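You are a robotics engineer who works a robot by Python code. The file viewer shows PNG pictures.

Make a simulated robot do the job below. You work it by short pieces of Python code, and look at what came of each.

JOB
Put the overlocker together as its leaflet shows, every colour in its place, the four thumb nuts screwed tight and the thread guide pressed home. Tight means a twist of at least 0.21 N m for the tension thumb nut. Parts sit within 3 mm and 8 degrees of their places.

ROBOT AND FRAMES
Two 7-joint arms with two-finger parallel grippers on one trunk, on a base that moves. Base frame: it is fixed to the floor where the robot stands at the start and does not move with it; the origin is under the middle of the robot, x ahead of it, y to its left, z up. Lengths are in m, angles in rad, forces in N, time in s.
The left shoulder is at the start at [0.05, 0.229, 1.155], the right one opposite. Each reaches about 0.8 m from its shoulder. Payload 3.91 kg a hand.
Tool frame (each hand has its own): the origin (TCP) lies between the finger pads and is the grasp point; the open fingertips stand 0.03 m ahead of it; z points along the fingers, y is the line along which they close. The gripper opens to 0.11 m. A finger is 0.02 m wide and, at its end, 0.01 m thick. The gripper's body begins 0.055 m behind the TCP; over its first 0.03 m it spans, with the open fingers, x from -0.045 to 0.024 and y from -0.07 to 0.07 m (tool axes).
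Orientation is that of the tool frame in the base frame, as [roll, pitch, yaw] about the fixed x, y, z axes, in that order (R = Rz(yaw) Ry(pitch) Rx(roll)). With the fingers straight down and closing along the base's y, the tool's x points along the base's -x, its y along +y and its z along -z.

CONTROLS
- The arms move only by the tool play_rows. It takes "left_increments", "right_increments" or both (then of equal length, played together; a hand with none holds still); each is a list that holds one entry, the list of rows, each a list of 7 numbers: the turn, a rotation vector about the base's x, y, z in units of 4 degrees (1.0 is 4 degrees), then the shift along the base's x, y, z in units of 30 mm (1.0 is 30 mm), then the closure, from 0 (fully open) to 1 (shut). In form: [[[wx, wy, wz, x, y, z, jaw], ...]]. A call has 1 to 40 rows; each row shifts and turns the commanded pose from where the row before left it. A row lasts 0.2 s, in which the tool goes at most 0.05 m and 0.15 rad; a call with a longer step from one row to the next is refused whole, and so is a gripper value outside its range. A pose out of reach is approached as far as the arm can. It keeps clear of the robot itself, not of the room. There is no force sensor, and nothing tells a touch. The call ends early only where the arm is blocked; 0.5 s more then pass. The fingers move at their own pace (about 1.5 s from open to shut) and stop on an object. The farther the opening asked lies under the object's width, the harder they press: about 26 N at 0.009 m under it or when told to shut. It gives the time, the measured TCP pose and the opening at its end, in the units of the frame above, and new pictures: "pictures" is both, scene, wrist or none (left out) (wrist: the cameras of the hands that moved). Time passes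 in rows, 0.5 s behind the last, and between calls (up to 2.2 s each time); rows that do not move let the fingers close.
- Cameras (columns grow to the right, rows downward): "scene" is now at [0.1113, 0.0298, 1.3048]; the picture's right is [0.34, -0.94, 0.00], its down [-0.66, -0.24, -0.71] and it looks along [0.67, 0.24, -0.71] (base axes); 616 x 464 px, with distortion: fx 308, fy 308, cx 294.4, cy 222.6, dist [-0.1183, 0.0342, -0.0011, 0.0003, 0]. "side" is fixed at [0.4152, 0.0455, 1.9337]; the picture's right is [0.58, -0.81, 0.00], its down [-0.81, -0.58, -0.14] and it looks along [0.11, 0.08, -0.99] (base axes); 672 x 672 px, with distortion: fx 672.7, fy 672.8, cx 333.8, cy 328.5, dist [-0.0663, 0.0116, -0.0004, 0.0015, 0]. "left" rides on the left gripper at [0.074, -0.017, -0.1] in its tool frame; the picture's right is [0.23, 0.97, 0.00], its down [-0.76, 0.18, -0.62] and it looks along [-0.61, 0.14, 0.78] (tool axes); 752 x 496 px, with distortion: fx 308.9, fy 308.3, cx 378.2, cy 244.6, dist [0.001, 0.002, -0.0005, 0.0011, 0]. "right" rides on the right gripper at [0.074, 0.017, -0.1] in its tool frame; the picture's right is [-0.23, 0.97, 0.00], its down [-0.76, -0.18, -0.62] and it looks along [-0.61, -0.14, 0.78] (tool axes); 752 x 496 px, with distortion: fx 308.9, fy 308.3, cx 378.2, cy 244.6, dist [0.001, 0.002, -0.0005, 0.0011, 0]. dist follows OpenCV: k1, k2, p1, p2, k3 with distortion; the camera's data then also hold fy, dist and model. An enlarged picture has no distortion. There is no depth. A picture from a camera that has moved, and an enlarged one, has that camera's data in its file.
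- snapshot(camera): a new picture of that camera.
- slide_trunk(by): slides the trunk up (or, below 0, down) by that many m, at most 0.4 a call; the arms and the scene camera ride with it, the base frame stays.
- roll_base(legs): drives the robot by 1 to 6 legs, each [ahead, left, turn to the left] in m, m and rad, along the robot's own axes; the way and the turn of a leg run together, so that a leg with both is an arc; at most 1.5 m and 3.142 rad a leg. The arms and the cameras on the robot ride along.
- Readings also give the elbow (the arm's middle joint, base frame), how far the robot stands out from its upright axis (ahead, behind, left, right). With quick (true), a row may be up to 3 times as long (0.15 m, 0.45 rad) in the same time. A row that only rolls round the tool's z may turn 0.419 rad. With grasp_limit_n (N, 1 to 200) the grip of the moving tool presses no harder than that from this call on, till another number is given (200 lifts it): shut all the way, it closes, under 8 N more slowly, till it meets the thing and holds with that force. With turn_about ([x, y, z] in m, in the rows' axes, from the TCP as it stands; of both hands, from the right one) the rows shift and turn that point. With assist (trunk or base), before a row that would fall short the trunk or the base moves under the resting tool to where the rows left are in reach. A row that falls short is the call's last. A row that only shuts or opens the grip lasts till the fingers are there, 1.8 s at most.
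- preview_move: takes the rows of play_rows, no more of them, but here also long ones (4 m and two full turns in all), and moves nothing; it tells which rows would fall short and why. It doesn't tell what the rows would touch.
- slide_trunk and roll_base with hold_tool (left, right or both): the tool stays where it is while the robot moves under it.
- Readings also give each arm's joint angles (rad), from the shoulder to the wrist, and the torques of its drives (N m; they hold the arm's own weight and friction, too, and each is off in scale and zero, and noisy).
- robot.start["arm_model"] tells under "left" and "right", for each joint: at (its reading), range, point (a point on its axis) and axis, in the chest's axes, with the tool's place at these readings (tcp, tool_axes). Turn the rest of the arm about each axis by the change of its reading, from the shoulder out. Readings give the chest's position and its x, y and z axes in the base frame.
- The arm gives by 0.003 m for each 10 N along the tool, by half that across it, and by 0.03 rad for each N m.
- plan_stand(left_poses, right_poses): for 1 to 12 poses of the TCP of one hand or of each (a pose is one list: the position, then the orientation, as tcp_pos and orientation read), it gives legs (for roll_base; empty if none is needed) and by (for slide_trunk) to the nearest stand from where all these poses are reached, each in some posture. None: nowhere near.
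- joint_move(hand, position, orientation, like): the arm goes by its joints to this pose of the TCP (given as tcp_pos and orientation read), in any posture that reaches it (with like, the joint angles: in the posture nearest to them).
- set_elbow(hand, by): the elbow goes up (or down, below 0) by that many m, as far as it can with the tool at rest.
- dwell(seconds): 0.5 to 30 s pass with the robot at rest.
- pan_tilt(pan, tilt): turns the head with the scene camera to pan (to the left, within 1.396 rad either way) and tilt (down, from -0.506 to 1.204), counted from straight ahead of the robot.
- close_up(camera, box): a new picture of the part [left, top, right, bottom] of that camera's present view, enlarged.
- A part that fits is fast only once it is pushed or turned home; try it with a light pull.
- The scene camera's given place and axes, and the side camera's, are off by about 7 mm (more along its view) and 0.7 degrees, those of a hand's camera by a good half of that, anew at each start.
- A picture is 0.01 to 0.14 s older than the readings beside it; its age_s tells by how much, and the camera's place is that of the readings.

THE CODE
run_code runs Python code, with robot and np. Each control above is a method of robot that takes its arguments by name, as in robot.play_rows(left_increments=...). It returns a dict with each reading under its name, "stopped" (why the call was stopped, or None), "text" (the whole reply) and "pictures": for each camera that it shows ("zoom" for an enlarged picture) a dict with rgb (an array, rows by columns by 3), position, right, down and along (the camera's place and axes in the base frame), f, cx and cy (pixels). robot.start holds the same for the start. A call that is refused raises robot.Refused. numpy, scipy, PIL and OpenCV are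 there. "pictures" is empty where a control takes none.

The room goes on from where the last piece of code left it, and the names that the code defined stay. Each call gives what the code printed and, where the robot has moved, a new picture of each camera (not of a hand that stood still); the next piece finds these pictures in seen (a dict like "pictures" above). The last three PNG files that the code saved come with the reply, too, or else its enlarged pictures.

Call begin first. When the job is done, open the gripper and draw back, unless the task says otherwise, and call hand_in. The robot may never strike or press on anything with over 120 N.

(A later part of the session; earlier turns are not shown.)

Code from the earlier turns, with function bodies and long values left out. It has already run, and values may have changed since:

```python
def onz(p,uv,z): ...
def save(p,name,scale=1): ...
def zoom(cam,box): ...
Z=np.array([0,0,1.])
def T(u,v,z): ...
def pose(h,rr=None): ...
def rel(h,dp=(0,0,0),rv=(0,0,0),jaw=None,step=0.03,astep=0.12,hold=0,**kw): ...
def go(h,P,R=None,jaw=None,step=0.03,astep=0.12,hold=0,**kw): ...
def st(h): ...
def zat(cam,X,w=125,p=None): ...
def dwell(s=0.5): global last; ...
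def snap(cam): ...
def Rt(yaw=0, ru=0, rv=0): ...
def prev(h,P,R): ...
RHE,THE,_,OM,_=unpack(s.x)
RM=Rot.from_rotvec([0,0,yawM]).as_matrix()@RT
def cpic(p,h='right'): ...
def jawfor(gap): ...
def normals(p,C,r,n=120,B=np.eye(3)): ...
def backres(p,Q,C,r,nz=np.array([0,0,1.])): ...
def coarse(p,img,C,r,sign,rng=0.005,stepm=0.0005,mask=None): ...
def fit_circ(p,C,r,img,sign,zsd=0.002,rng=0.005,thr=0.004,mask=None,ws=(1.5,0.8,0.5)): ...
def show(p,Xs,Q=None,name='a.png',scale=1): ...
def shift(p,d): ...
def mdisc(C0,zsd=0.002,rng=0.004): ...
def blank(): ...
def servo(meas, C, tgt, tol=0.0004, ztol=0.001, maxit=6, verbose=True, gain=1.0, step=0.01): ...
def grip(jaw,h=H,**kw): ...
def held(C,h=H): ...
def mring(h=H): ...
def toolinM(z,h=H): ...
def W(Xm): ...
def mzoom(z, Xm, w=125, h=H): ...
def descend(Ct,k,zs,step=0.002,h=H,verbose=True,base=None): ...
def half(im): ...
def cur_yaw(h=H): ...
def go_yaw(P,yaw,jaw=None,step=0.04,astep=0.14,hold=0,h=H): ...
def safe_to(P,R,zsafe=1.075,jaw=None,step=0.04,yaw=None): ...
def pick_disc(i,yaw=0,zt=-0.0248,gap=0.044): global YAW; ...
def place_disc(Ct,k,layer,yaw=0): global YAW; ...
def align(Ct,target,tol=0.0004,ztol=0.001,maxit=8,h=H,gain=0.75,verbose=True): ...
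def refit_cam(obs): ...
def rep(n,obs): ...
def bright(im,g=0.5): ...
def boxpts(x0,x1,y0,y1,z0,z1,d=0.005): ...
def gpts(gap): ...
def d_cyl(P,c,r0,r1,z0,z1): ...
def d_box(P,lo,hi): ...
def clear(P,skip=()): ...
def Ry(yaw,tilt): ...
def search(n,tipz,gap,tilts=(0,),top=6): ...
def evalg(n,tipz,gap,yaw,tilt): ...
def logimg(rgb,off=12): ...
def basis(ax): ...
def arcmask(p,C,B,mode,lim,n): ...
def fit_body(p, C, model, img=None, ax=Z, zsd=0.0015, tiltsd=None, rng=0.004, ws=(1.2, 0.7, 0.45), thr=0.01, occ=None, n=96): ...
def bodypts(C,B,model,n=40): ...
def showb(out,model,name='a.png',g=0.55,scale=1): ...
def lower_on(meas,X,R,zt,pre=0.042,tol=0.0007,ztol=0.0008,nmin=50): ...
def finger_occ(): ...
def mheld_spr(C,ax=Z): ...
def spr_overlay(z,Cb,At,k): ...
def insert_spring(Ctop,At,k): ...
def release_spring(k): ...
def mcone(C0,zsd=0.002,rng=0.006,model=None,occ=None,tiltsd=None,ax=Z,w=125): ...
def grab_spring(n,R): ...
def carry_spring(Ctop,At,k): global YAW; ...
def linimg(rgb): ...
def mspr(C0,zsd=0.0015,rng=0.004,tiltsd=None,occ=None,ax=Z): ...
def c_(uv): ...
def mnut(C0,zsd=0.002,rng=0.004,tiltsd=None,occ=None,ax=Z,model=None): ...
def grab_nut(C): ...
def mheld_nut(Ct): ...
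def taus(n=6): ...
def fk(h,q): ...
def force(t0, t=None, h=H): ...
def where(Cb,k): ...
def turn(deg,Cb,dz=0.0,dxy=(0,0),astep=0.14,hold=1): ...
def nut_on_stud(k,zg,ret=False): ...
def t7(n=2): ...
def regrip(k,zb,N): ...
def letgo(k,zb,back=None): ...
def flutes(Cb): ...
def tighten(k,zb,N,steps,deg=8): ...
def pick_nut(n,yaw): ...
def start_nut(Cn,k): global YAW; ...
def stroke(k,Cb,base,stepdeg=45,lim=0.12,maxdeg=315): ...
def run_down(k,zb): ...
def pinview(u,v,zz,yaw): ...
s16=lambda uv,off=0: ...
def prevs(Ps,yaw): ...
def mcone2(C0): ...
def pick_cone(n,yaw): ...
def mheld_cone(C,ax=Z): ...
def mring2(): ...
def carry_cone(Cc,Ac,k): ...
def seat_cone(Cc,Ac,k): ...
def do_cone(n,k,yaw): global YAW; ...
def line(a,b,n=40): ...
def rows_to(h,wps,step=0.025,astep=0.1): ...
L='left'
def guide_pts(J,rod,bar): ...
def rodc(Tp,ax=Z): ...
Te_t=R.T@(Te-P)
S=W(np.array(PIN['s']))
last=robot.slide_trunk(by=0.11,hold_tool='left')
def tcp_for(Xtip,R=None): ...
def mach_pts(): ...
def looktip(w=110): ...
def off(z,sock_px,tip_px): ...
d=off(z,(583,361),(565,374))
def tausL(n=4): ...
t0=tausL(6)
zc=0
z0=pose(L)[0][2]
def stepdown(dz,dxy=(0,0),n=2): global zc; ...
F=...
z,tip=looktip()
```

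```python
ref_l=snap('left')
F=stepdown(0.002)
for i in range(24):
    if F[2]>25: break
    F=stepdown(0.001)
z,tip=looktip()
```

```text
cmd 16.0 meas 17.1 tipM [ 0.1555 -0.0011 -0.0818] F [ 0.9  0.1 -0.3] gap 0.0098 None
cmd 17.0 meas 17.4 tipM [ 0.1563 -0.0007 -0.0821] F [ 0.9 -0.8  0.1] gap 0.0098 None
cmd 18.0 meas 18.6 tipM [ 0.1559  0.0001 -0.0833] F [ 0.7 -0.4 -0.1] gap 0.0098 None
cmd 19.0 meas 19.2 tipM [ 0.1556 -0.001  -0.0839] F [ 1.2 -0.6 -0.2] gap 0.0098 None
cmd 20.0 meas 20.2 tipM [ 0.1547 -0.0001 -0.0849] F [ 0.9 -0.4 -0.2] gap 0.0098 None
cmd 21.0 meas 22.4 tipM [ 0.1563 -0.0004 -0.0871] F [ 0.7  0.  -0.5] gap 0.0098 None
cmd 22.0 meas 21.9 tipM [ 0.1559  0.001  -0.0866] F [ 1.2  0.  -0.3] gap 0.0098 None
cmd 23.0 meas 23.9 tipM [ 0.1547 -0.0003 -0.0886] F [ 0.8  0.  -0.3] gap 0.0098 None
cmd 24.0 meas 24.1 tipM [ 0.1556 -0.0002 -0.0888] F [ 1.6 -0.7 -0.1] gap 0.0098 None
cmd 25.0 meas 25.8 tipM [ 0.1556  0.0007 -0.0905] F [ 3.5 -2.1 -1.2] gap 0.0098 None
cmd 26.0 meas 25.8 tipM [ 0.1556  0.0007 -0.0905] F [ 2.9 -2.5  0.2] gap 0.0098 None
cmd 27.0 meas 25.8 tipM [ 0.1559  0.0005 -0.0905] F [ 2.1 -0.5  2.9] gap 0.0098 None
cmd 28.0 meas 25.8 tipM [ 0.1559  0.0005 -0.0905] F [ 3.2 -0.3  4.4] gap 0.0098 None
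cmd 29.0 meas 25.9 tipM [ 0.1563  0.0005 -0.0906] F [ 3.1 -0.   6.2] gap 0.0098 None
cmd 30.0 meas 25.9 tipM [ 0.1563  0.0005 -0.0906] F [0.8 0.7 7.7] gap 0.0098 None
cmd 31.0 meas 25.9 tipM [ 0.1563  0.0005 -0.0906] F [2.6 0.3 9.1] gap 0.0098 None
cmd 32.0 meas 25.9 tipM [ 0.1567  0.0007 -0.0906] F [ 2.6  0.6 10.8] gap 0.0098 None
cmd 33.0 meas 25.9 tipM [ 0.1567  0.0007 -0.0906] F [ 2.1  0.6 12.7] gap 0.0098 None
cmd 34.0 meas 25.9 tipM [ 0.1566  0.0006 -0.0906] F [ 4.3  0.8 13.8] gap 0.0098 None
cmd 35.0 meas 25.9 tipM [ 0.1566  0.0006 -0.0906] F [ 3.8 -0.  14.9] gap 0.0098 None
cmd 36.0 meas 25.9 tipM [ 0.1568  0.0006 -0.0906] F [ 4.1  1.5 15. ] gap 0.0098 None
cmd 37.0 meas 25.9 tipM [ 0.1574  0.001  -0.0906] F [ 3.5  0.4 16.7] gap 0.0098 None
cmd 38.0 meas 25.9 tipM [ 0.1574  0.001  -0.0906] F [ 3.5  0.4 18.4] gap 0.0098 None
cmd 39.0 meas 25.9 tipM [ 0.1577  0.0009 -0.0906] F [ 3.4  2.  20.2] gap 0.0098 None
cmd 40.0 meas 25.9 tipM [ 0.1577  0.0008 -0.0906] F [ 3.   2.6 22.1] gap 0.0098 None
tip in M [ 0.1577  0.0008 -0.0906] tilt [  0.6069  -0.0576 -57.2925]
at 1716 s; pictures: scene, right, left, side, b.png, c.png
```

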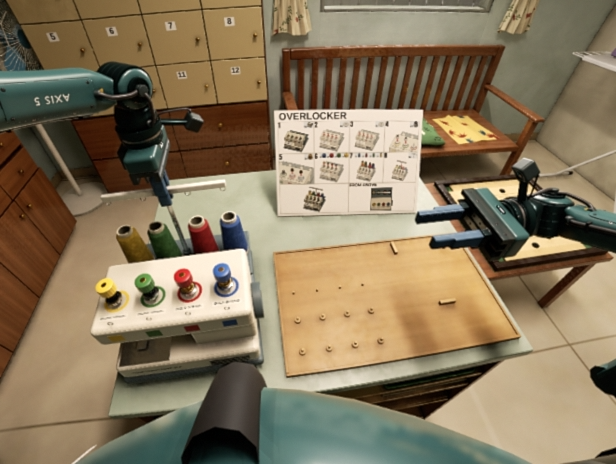

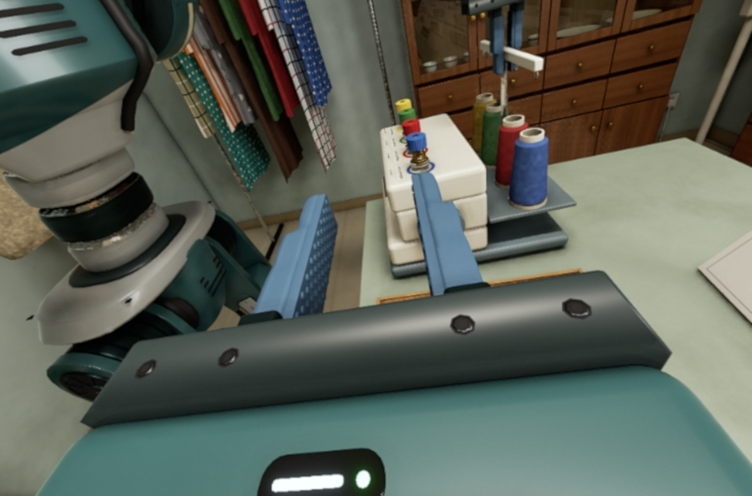

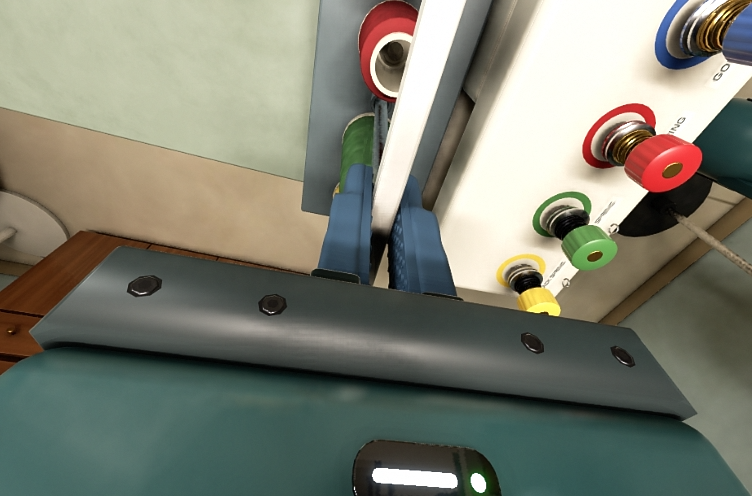

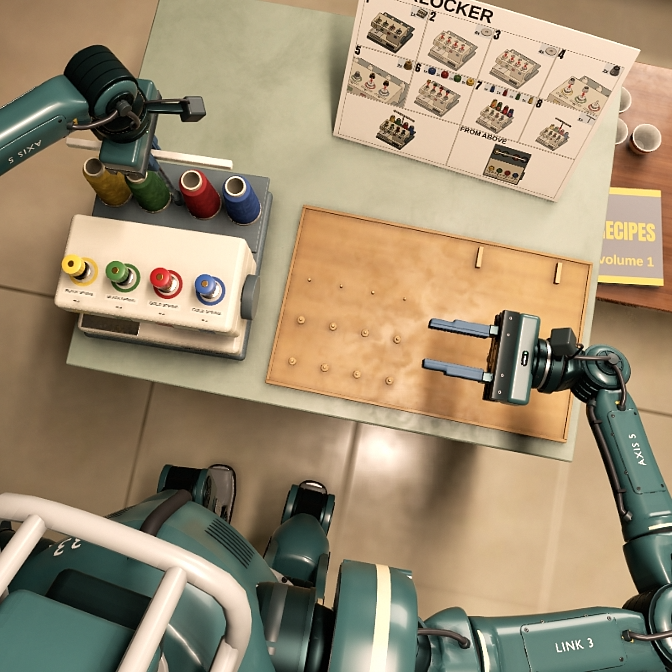

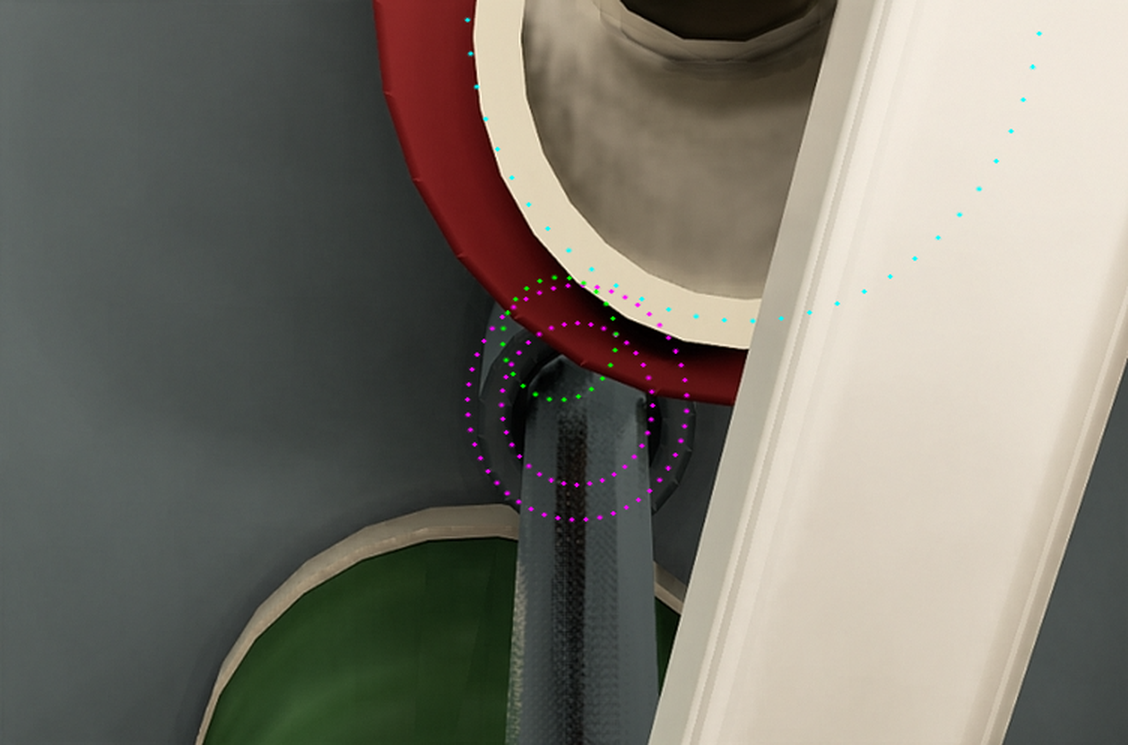

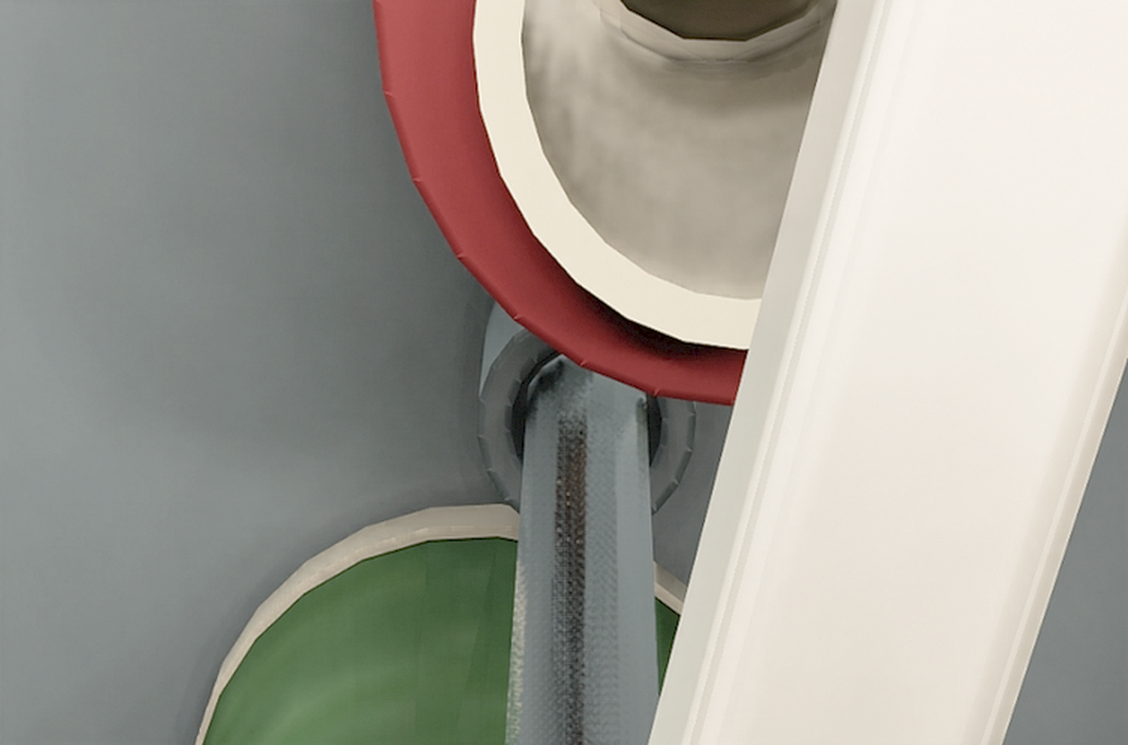

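```python
for dz in (-0.005,-0.005,-0.003,-0.002): F=stepdown(dz,n=3)
for i in range(5):
    F=stepdown(-0.001,n=3)
    if F[2]<-5.5: break
st(L)
pl2=snap('left')
```

```text
cmd 35.0 meas 25.9 tipM [ 0.1575  0.0009 -0.0906] F [ 3.9  1.7 15.3] gap 0.0098 None
cmd 30.0 meas 26.0 tipM [ 0.157   0.0006 -0.0907] F [ 4.7 -1.   6.7] gap 0.0098 None
cmd 27.0 meas 26.0 tipM [ 0.157   0.0006 -0.0907] F [ 5.  -1.5  3.7] gap 0.0098 None
cmd 25.0 meas 26.0 tipM [ 0.1565  0.0009 -0.0907] F [ 5.7 -2.1 -0.9] gap 0.0098 None
cmd 24.0 meas 25.9 tipM [ 0.1561  0.0009 -0.0906] F [ 6.1 -2.3 -2.9] gap 0.0098 None
cmd 23.0 meas 25.9 tipM [ 0.1561  0.0009 -0.0906] F [ 6.3 -2.4 -4.5] gap 0.0098 None
cmd 22.0 meas 25.9 tipM [ 0.1561  0.0009 -0.0906] F [ 6.3 -2.5 -4.1] gap 0.0098 None
cmd 21.0 meas 25.9 tipM [ 0.1565  0.0009 -0.0906] F [ 6.7 -2.8 -7.7] gap 0.0098 None
left t 1732.5 uvz [0.7079 0.1678 1.0745] rv(uvz) deg [-0.25 -0.17 91.71] gap 0.0098 q [1.829, 0.389, -2.063, 1.173, -1.189, 1.312, -0.874] tau [19.26, 0.52, 6.27, -1.58, 0.36, 1.44, -0.15]
at 1733 s; pictures: scene, right, side
```

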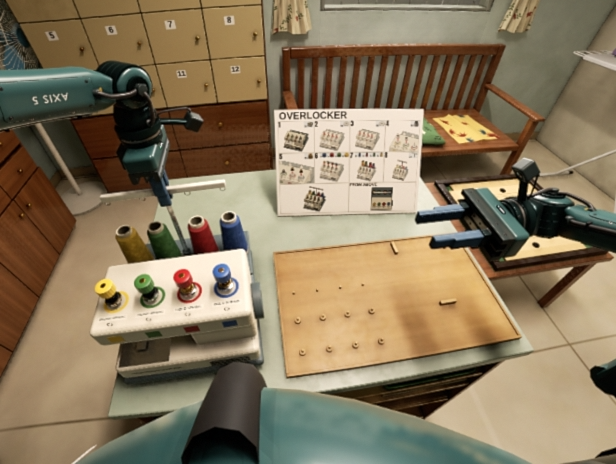

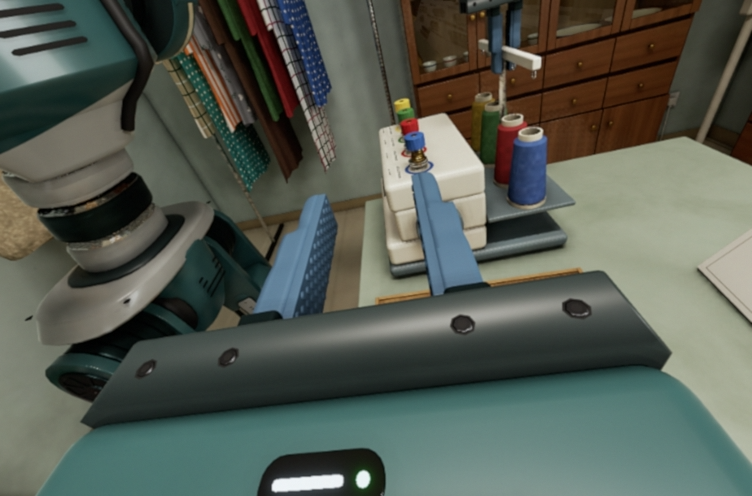

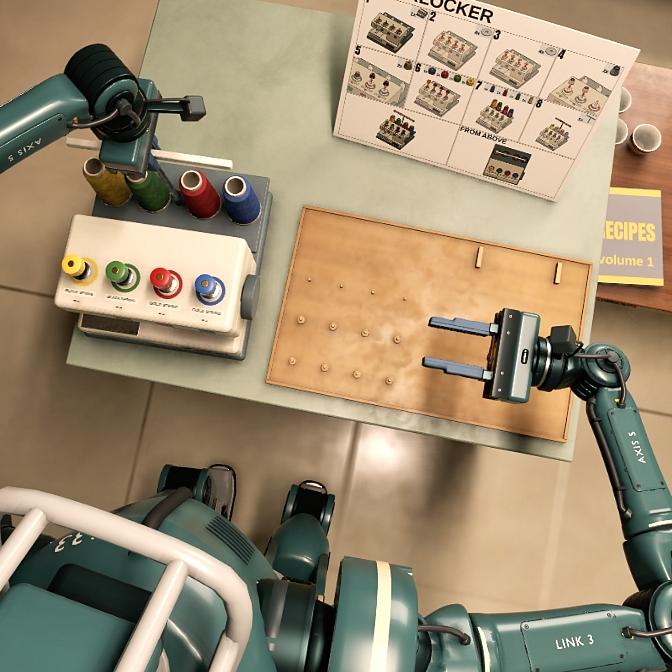

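```python
F=stepdown(0.004,n=3)
zA=zoom('right',[420,30,620,162]); zLa=zoom('left',[320,0,500,119])
for i in range(12):
    F=stepdown(0.005 if zc<0.0395 else 0.002,n=2)
    if F[2]>39 or last['stopped']: break
zB=zoom('right',[420,30,620,162])
while zc>0.0255:
    F=stepdown(-min(0.008,zc-0.025),n=2)
zC=zoom('right',[420,30,620,162]); zLc=zoom('left',[320,0,500,119])
save(np.vstack([zA['rgb'],zC['rgb']]),'a.png',1.2); save(np.vstack([zLa['rgb'],zLc['rgb']]),'b.png',1.2)
```

```text
cmd 25.0 meas 25.9 tipM [ 0.1569  0.0009 -0.0906] F [ 5.7 -2.3 -1.2] gap 0.0098 None
cmd 30.0 meas 25.9 tipM [ 0.1567  0.0004 -0.0906] F [5.1 0.5 5.7] gap 0.0098 None
cmd 35.0 meas 26.0 tipM [ 0.1573  0.0006 -0.0907] F [ 4.1  0.  15.8] gap 0.0098 None
cmd 40.0 meas 27.2 tipM [ 0.1585 -0.0007 -0.0919] F [ 3.5  2.4 22.7] gap 0.0095 None
cmd 42.0 meas 30.6 tipM [ 0.1576 -0.0008 -0.0953] F [ 3.5  0.9 21.6] gap 0.0095 None
cmd 44.0 meas 32.8 tipM [ 0.1586 -0.002  -0.0975] F [ 3.2 -0.6 21. ] gap 0.0093 None
cmd 46.0 meas 32.9 tipM [ 0.1586 -0.0018 -0.0976] F [ 3.2  1.5 25.1] gap 0.0093 None
cmd 48.0 meas 32.9 tipM [ 0.1587 -0.0019 -0.0976] F [ 0.1  2.2 28.6] gap 0.0093 None
cmd 50.0 meas 32.9 tipM [ 0.1587 -0.0019 -0.0976] F [-0.4  2.8 31.8] gap 0.0093 None
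cmd 52.0 meas 33.0 tipM [ 0.1587 -0.0019 -0.0977] F [-0.5  2.9 33.5] gap 0.0093 None
cmd 54.0 meas 33.0 tipM [ 0.159  -0.0018 -0.0977] F [ 1.3  3.3 36.4] gap 0.0093 None
cmd 56.0 meas 33.0 tipM [ 0.159  -0.0018 -0.0977] F [ 0.6  3.5 39.6] gap 0.0093 None
cmd 48.0 meas 33.0 tipM [ 0.1587 -0.0018 -0.0977] F [ 0.6  1.9 25.1] gap 0.0093 None
cmd 40.0 meas 33.0 tipM [ 0.158  -0.0015 -0.0977] F [ 4.3 -1.6 13.4] gap 0.0093 None
cmd 32.0 meas 33.0 tipM [ 0.1572 -0.002  -0.0977] F [ 3.8 -2.8 -1.1] gap 0.0093 None
cmd 25.0 meas 24.9 tipM [ 0.1571  0.0002 -0.0896] F [ 0.5 -0.2 -0.5] gap 0.0093 None
at 1760 s; pictures: scene, right, side, a.png, b.png
```

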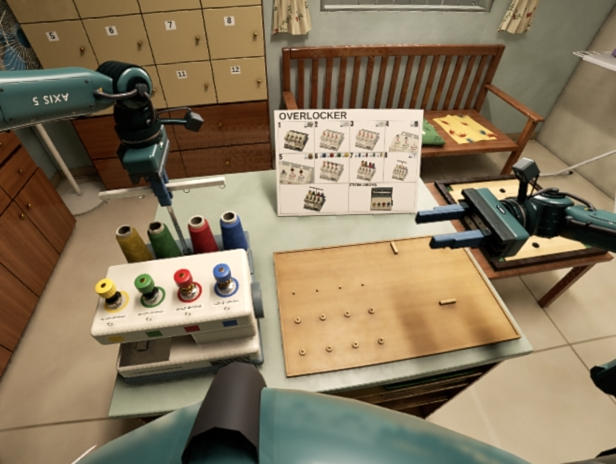

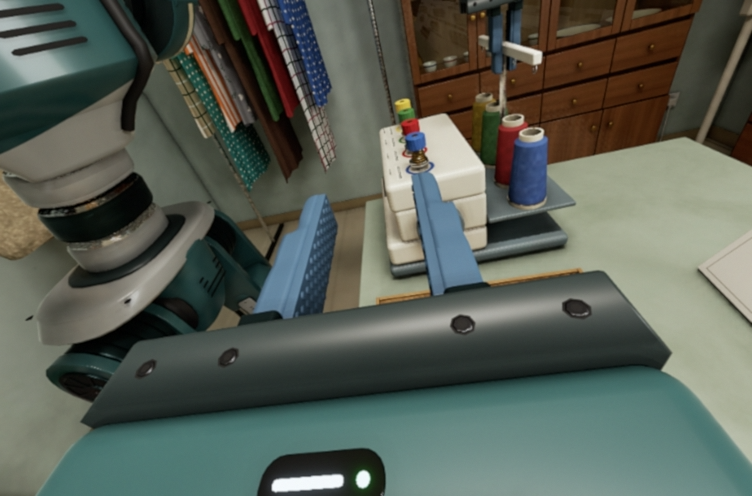

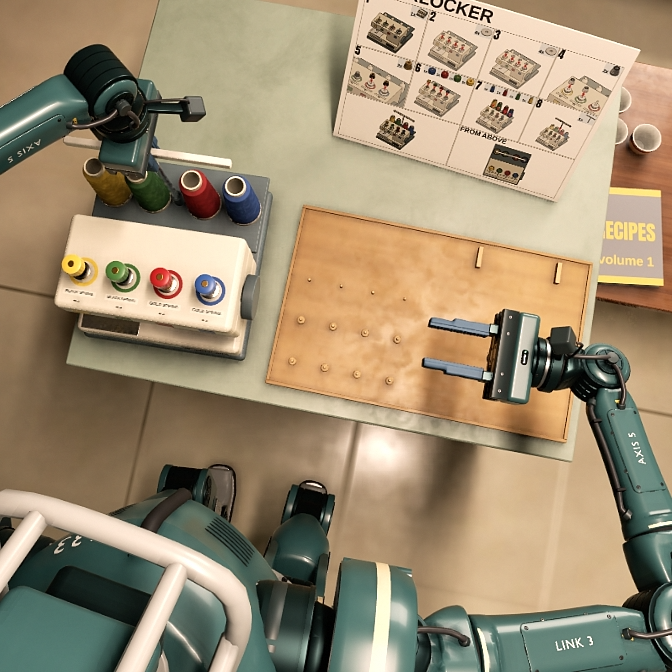

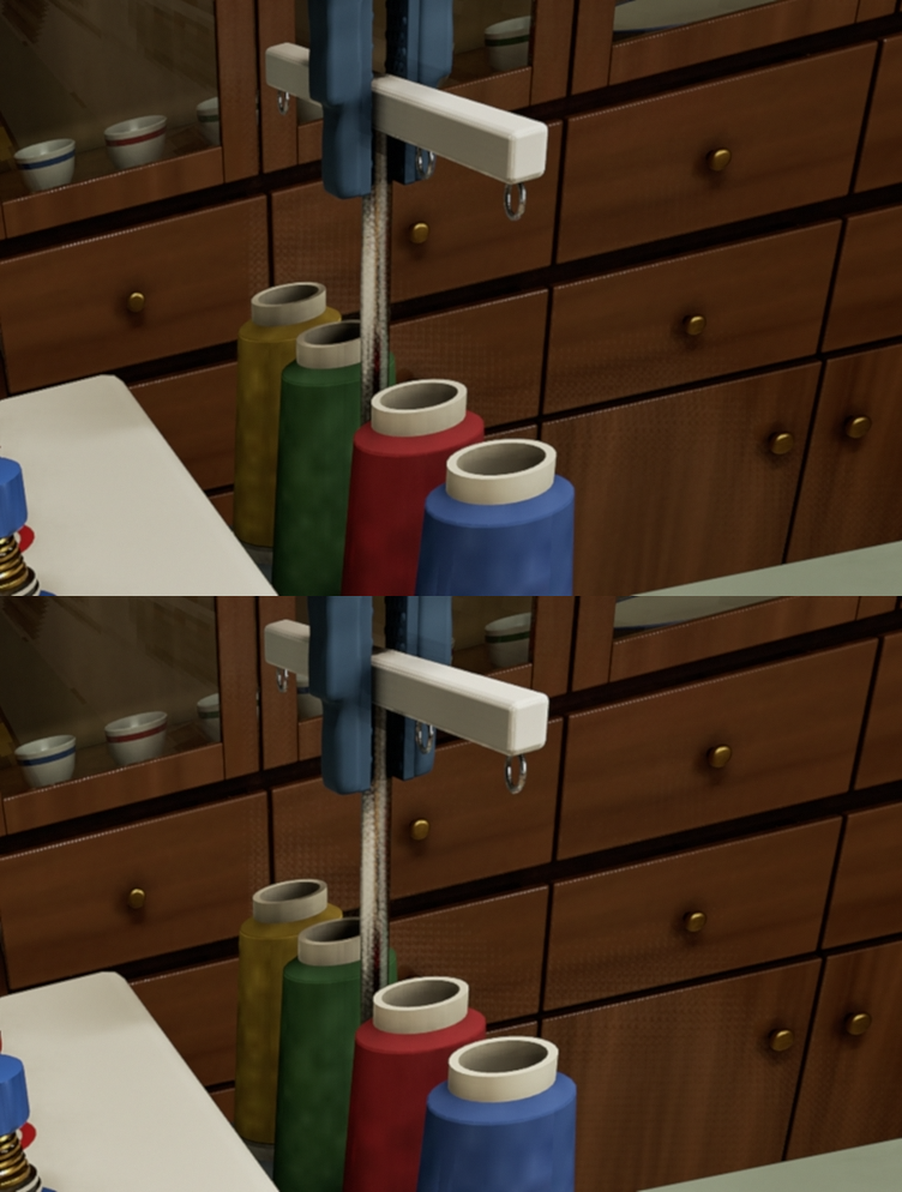

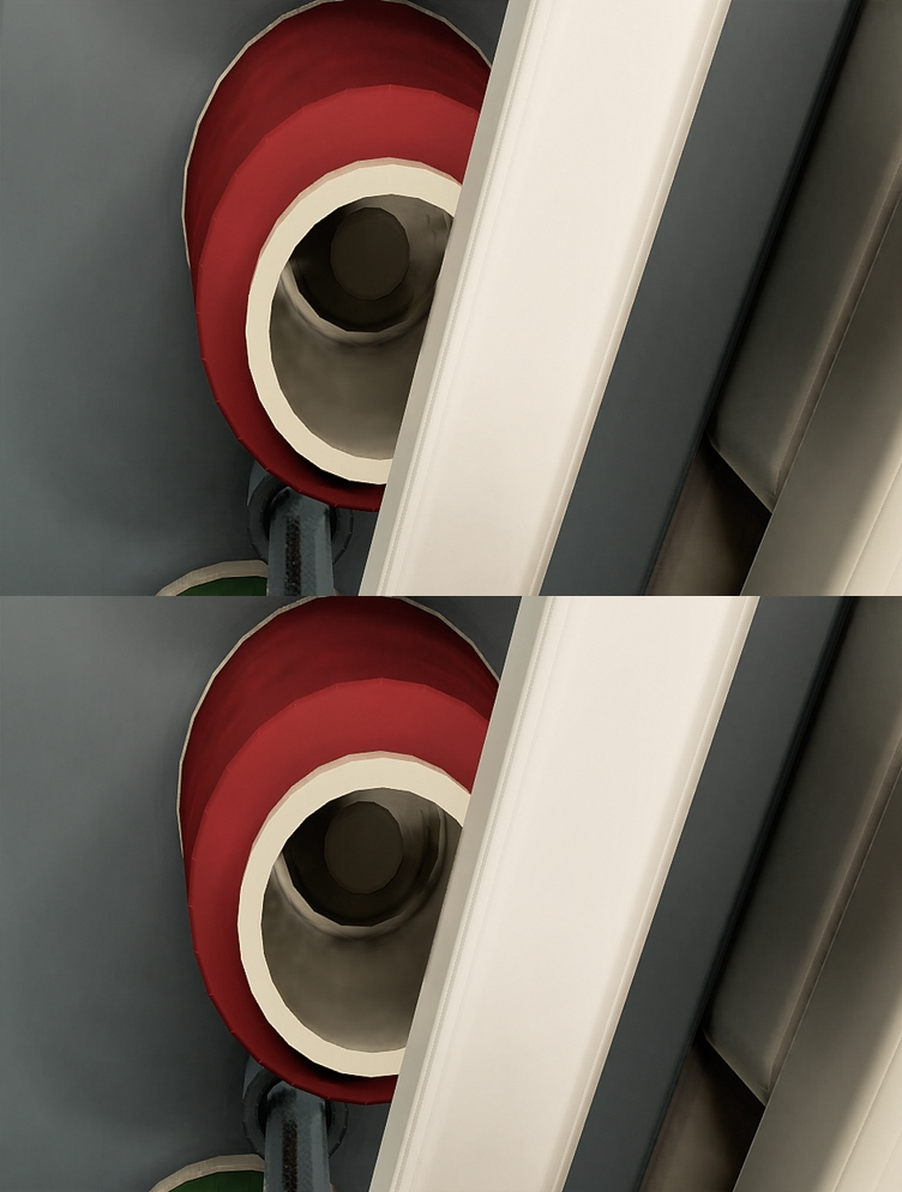

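```python
Te_t=Te_t-np.array([0,0,0.0071])
for dz in (0.002,0.002,0.001,0.001,0.001,0.001,0.002,0.004,0.004,0.004,0.003): F=stepdown(dz,n=2)
zD=zoom('right',[420,30,620,162])
m=(z0-pose(L)[0][2]); print('stop at',m)
while zc>m+0.0005:
    F=stepdown(-min(0.005,zc-m),n=2)
zE=zoom('right',[420,30,620,162])
save(np.vstack([zA['rgb'],zE['rgb']]),'a.png',1.2); save(np.vstack([zB['rgb'],zD['rgb']]),'b.png',1.2)
```

```text
cmd 27.0 meas 26.9 tipM [ 0.1575 -0.0012 -0.0845] F [ 0.2 -0.1 -0.6] gap 0.0093 None
cmd 29.0 meas 27.9 tipM [ 0.157  -0.     -0.0855] F [ 0.7 -0.8 -0.1] gap 0.0093 None
cmd 30.0 meas 29.5 tipM [ 0.1563  0.0003 -0.0871] F [ 1.6 -0.9 -0. ] gap 0.0093 None
cmd 31.0 meas 31.1 tipM [ 0.1571  0.0004 -0.0887] F [ 0.1 -0.  -0.8] gap 0.0093 None
cmd 32.0 meas 32.5 tipM [ 0.1558 -0.0001 -0.0901] F [ 3.4 -0.9 -0.4] gap 0.0093 None
cmd 33.0 meas 32.5 tipM [ 0.1558 -0.0001 -0.0901] F [ 3.  -0.1  1.9] gap 0.0093 None
cmd 35.0 meas 32.5 tipM [ 0.1558 -0.0001 -0.0901] F [2.4 0.5 4.8] gap 0.0093 None
cmd 39.0 meas 32.5 tipM [ 0.1561 -0.0002 -0.0901] F [ 1.7  2.7 10. ] gap 0.0093 None
cmd 43.0 meas 32.5 tipM [ 0.1565 -0.0003 -0.0901] F [ 3.1  1.8 16. ] gap 0.0093 None
cmd 47.0 meas 32.6 tipM [ 0.1569 -0.0001 -0.0902] F [-0.   2.8 22.6] gap 0.0093 None
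cmd 50.0 meas 32.6 tipM [ 0.1574 -0.0004 -0.0902] F [ 1.2  3.3 29.2] gap 0.0093 None
stop at 0.03259999999999996
cmd 45.0 meas 32.6 tipM [ 0.1565  0.0004 -0.0902] F [-0.5  1.1 20.8] gap 0.0093 None
cmd 40.0 meas 32.6 tipM [ 0.1564 -0.0001 -0.0902] F [ 0.9  1.7 12.9] gap 0.0093 None
cmd 35.0 meas 32.6 tipM [ 0.156  -0.0001 -0.0902] F [2.1 0.7 4.7] gap 0.0093 None
cmd 32.6 meas 32.6 tipM [ 0.156  -0.0001 -0.0902] F [3.1 0.1 2. ] gap 0.0093 None
at 1784 s; pictures: scene, left, side, a.png, b.png
```

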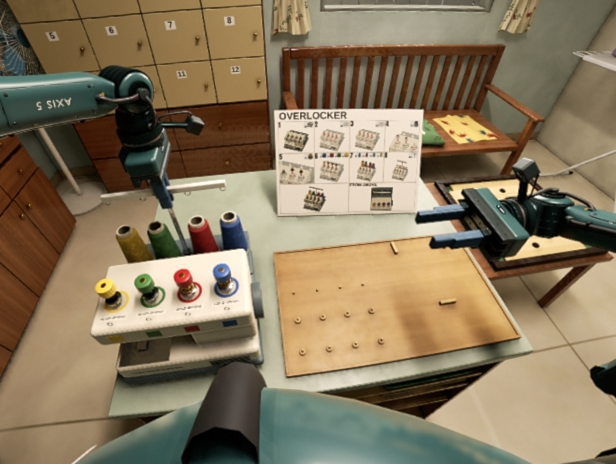

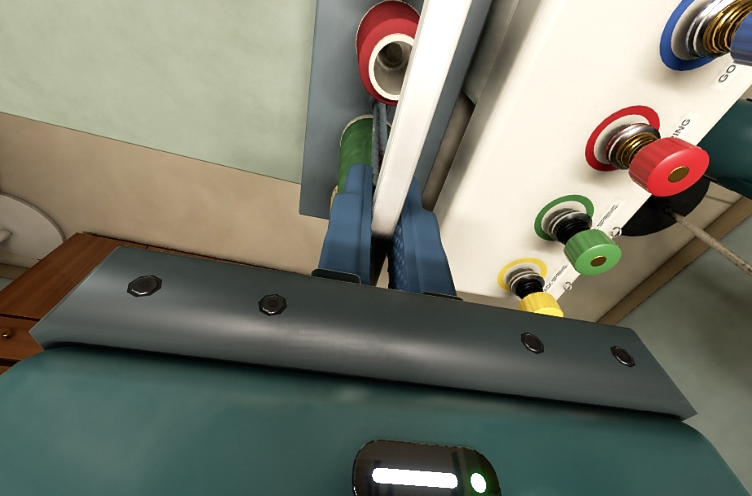

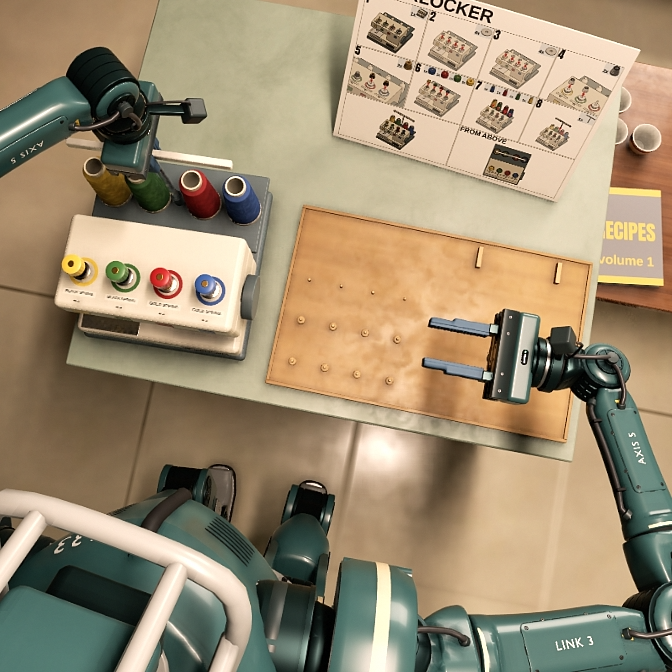

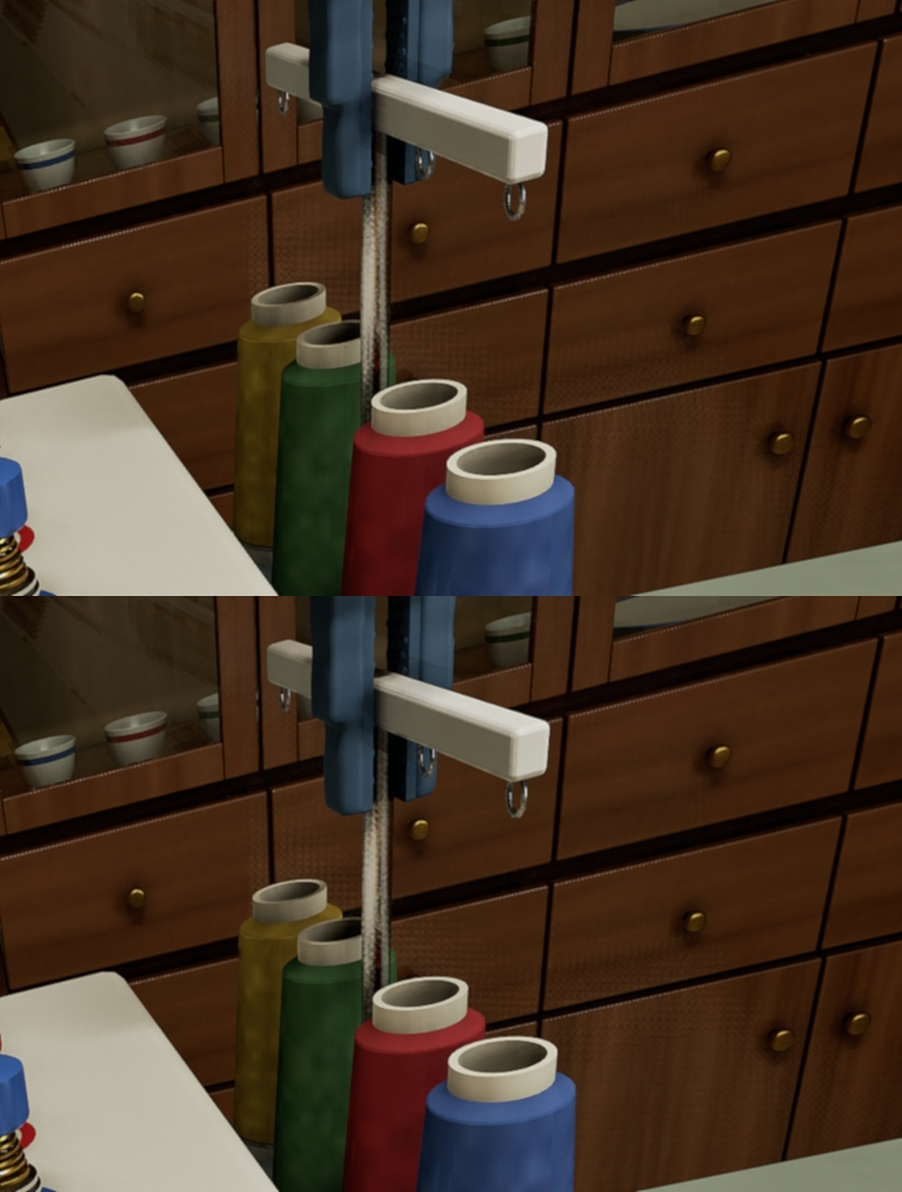

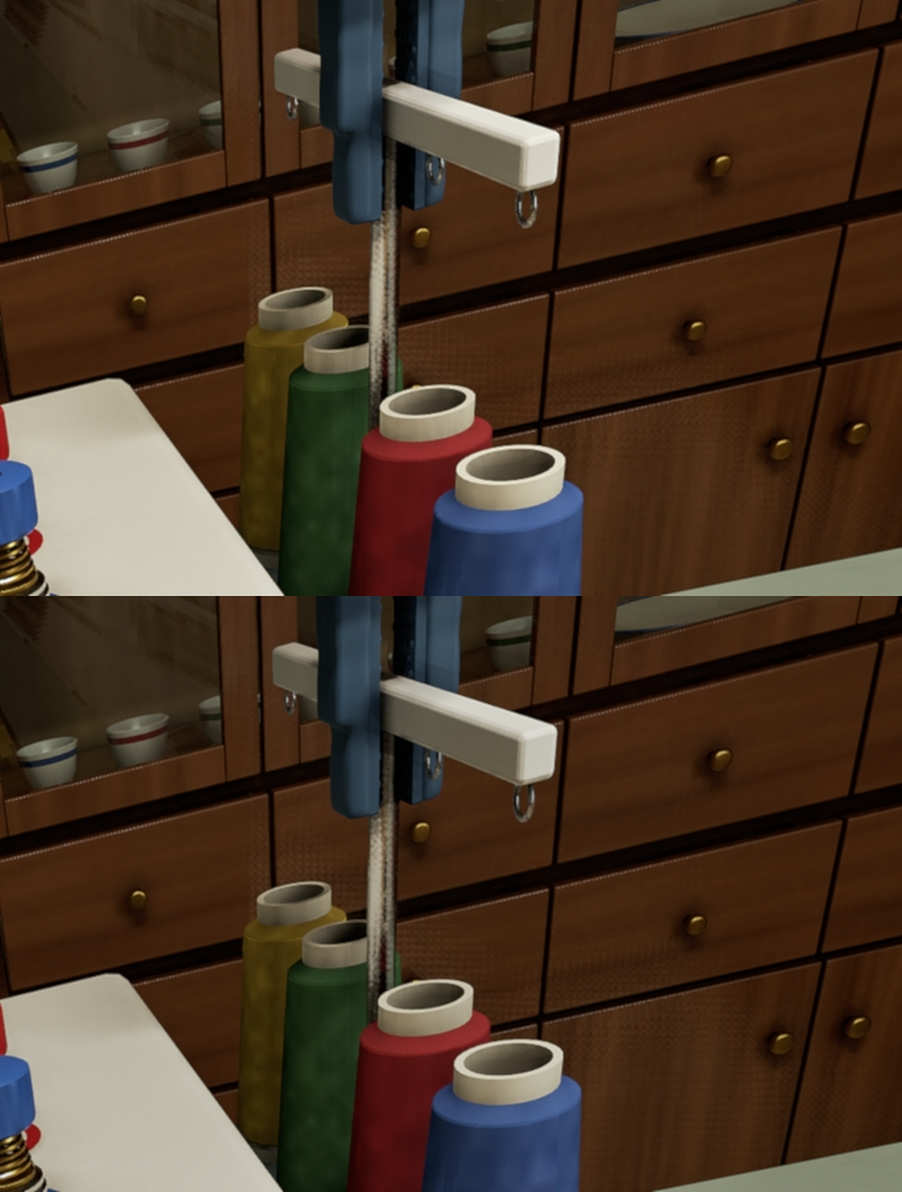

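```python
for i in range(4):
    F=stepdown(-0.001,n=3)
    if F[2]<-3.2: break
held=abs((z0-pose(L)[0][2])-m)<0.0008; print('held',held)
if held:
    F=stepdown(0.008,n=2); F=stepdown(m-zc,n=2)
    grip(jawfor(0.05),h=L); rel(L,hold=3); st(L)
    zF=zoom('right',[420,30,620,162]); save(np.vstack([zE['rgb'],zF['rgb']]),'a.png',1.2)
```

```text
cmd 31.6 meas 32.6 tipM [ 0.156  -0.0001 -0.0902] F [3.2 0.  2.1] gap 0.0093 None
cmd 30.6 meas 32.5 tipM [ 0.1559 -0.0001 -0.0901] F [ 5.8 -0.8 -1.6] gap 0.0093 None
cmd 29.6 meas 32.5 tipM [ 0.1557  0.0001 -0.0901] F [ 6.2 -1.1 -3.2] gap 0.0093 None
held True
cmd 37.6 meas 32.5 tipM [ 0.1558  0.     -0.0901] F [4.9 0.6 8.6] gap 0.0093 None
cmd 32.6 meas 32.5 tipM [ 0.1559  0.0001 -0.0901] F [ 5.7 -1.1  2.1] gap 0.0093 None
left t 1795.3 uvz [0.7063 0.1667 1.0674] rv(uvz) deg [-0.25  0.01 91.65] gap 0.0496 q [1.82, 0.389, -2.07, 1.178, -1.192, 1.297, -0.873] tau [15.97, 0.06, 5.36, -1.75, 0.08, 0.09, -0.12]
at 1795 s; pictures: scene, right, left, side, a.png
```

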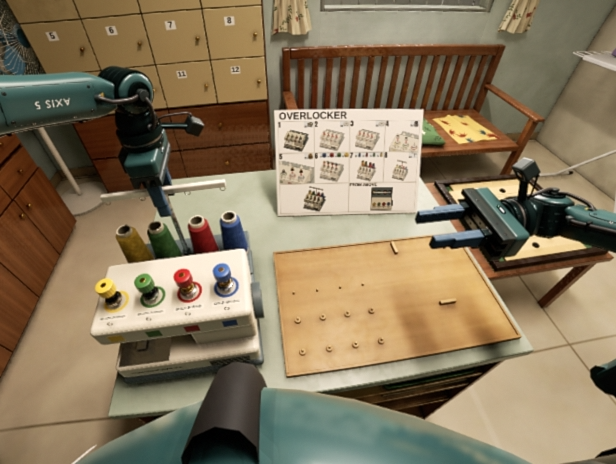

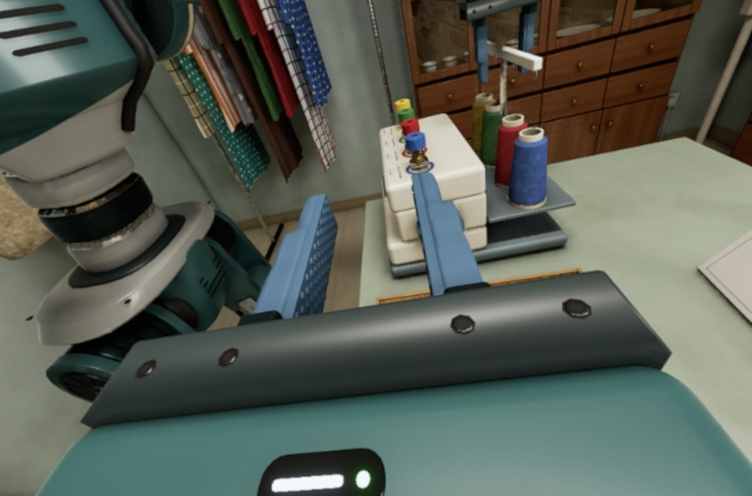

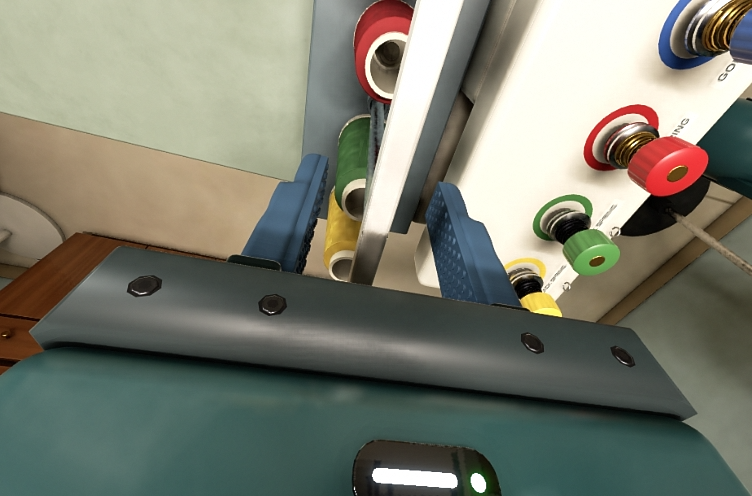

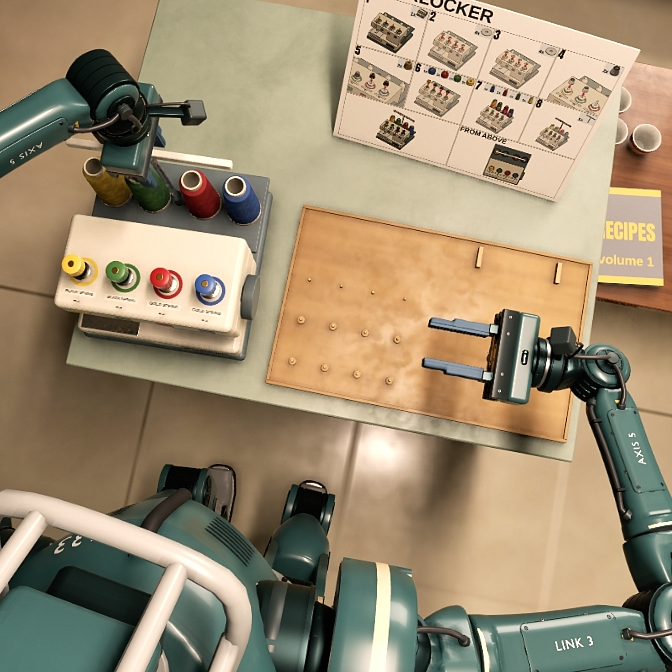

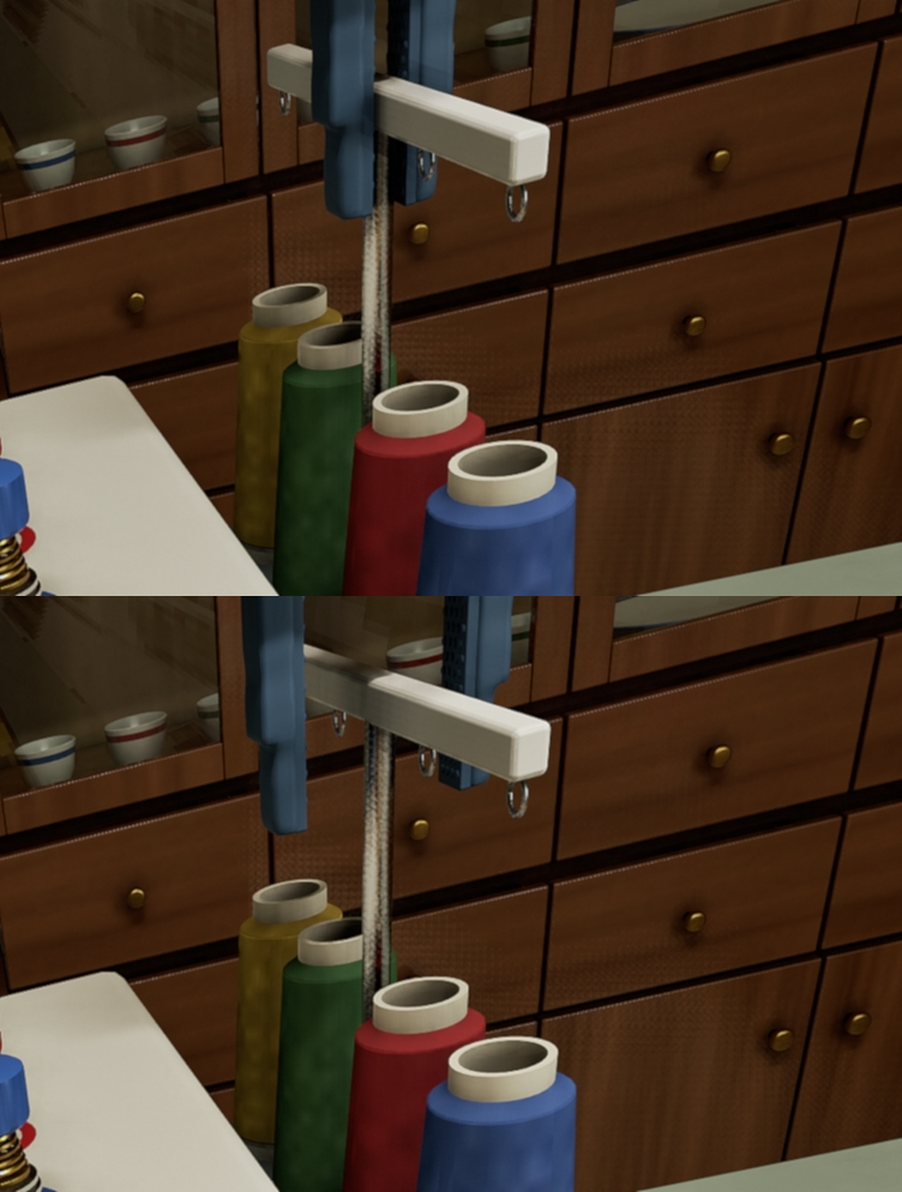

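```python
rel(L,Z*0.06,step=0.015); rel(L,Z*0.09,step=0.025,hold=2); st(L)
Jm=W(np.array([0.1561,0,-0.0902+0.1876]))
Gs=guide_pts(Jm,Z,RM[:,1])
show(cpic(snap('left'),'left'),Gs,name='a.png',scale=1.3)
print(prev(L,T(0.48,0.42,1.22),Rt(45)))
go(L,T(0.48,0.42,1.22),Rt(45),jaw=0.0,step=0.03,astep=0.1,hold=2); st(L)
zs=zat('scene',W(np.array([0.06,0,0.0])),w=260); save(zs['rgb'],'b.png',1.8)
zt=zoom('side',[30,110,300,380]); save(zt['rgb'],'c.png',1.5)
```

```text
left t 1797.8 uvz [0.7084 0.1659 1.2162] rv(uvz) deg [-0.25  0.01 91.65] gap 0.0496 q [2.035, 0.347, -1.993, 1.044, -1.072, 1.581, -0.944] tau [15.43, -0.79, 5.05, -2.03, 0.09, 0.02, -0.11]
every row is in reach
left t 1800.7 uvz [0.4796 0.4225 1.2226] rv(uvz) deg [-0.25 -0.1  44.95] gap 0.1102 q [2.349, 1.45, -1.93, 1.913, -1.337, 1.927, -1.878] tau [6.72, -7.72, 5.31, -1.19, 0.13, 0.18, -0.01]
at 1801 s; pictures: scene, right, left, side, a.png, b.png, c.png
```

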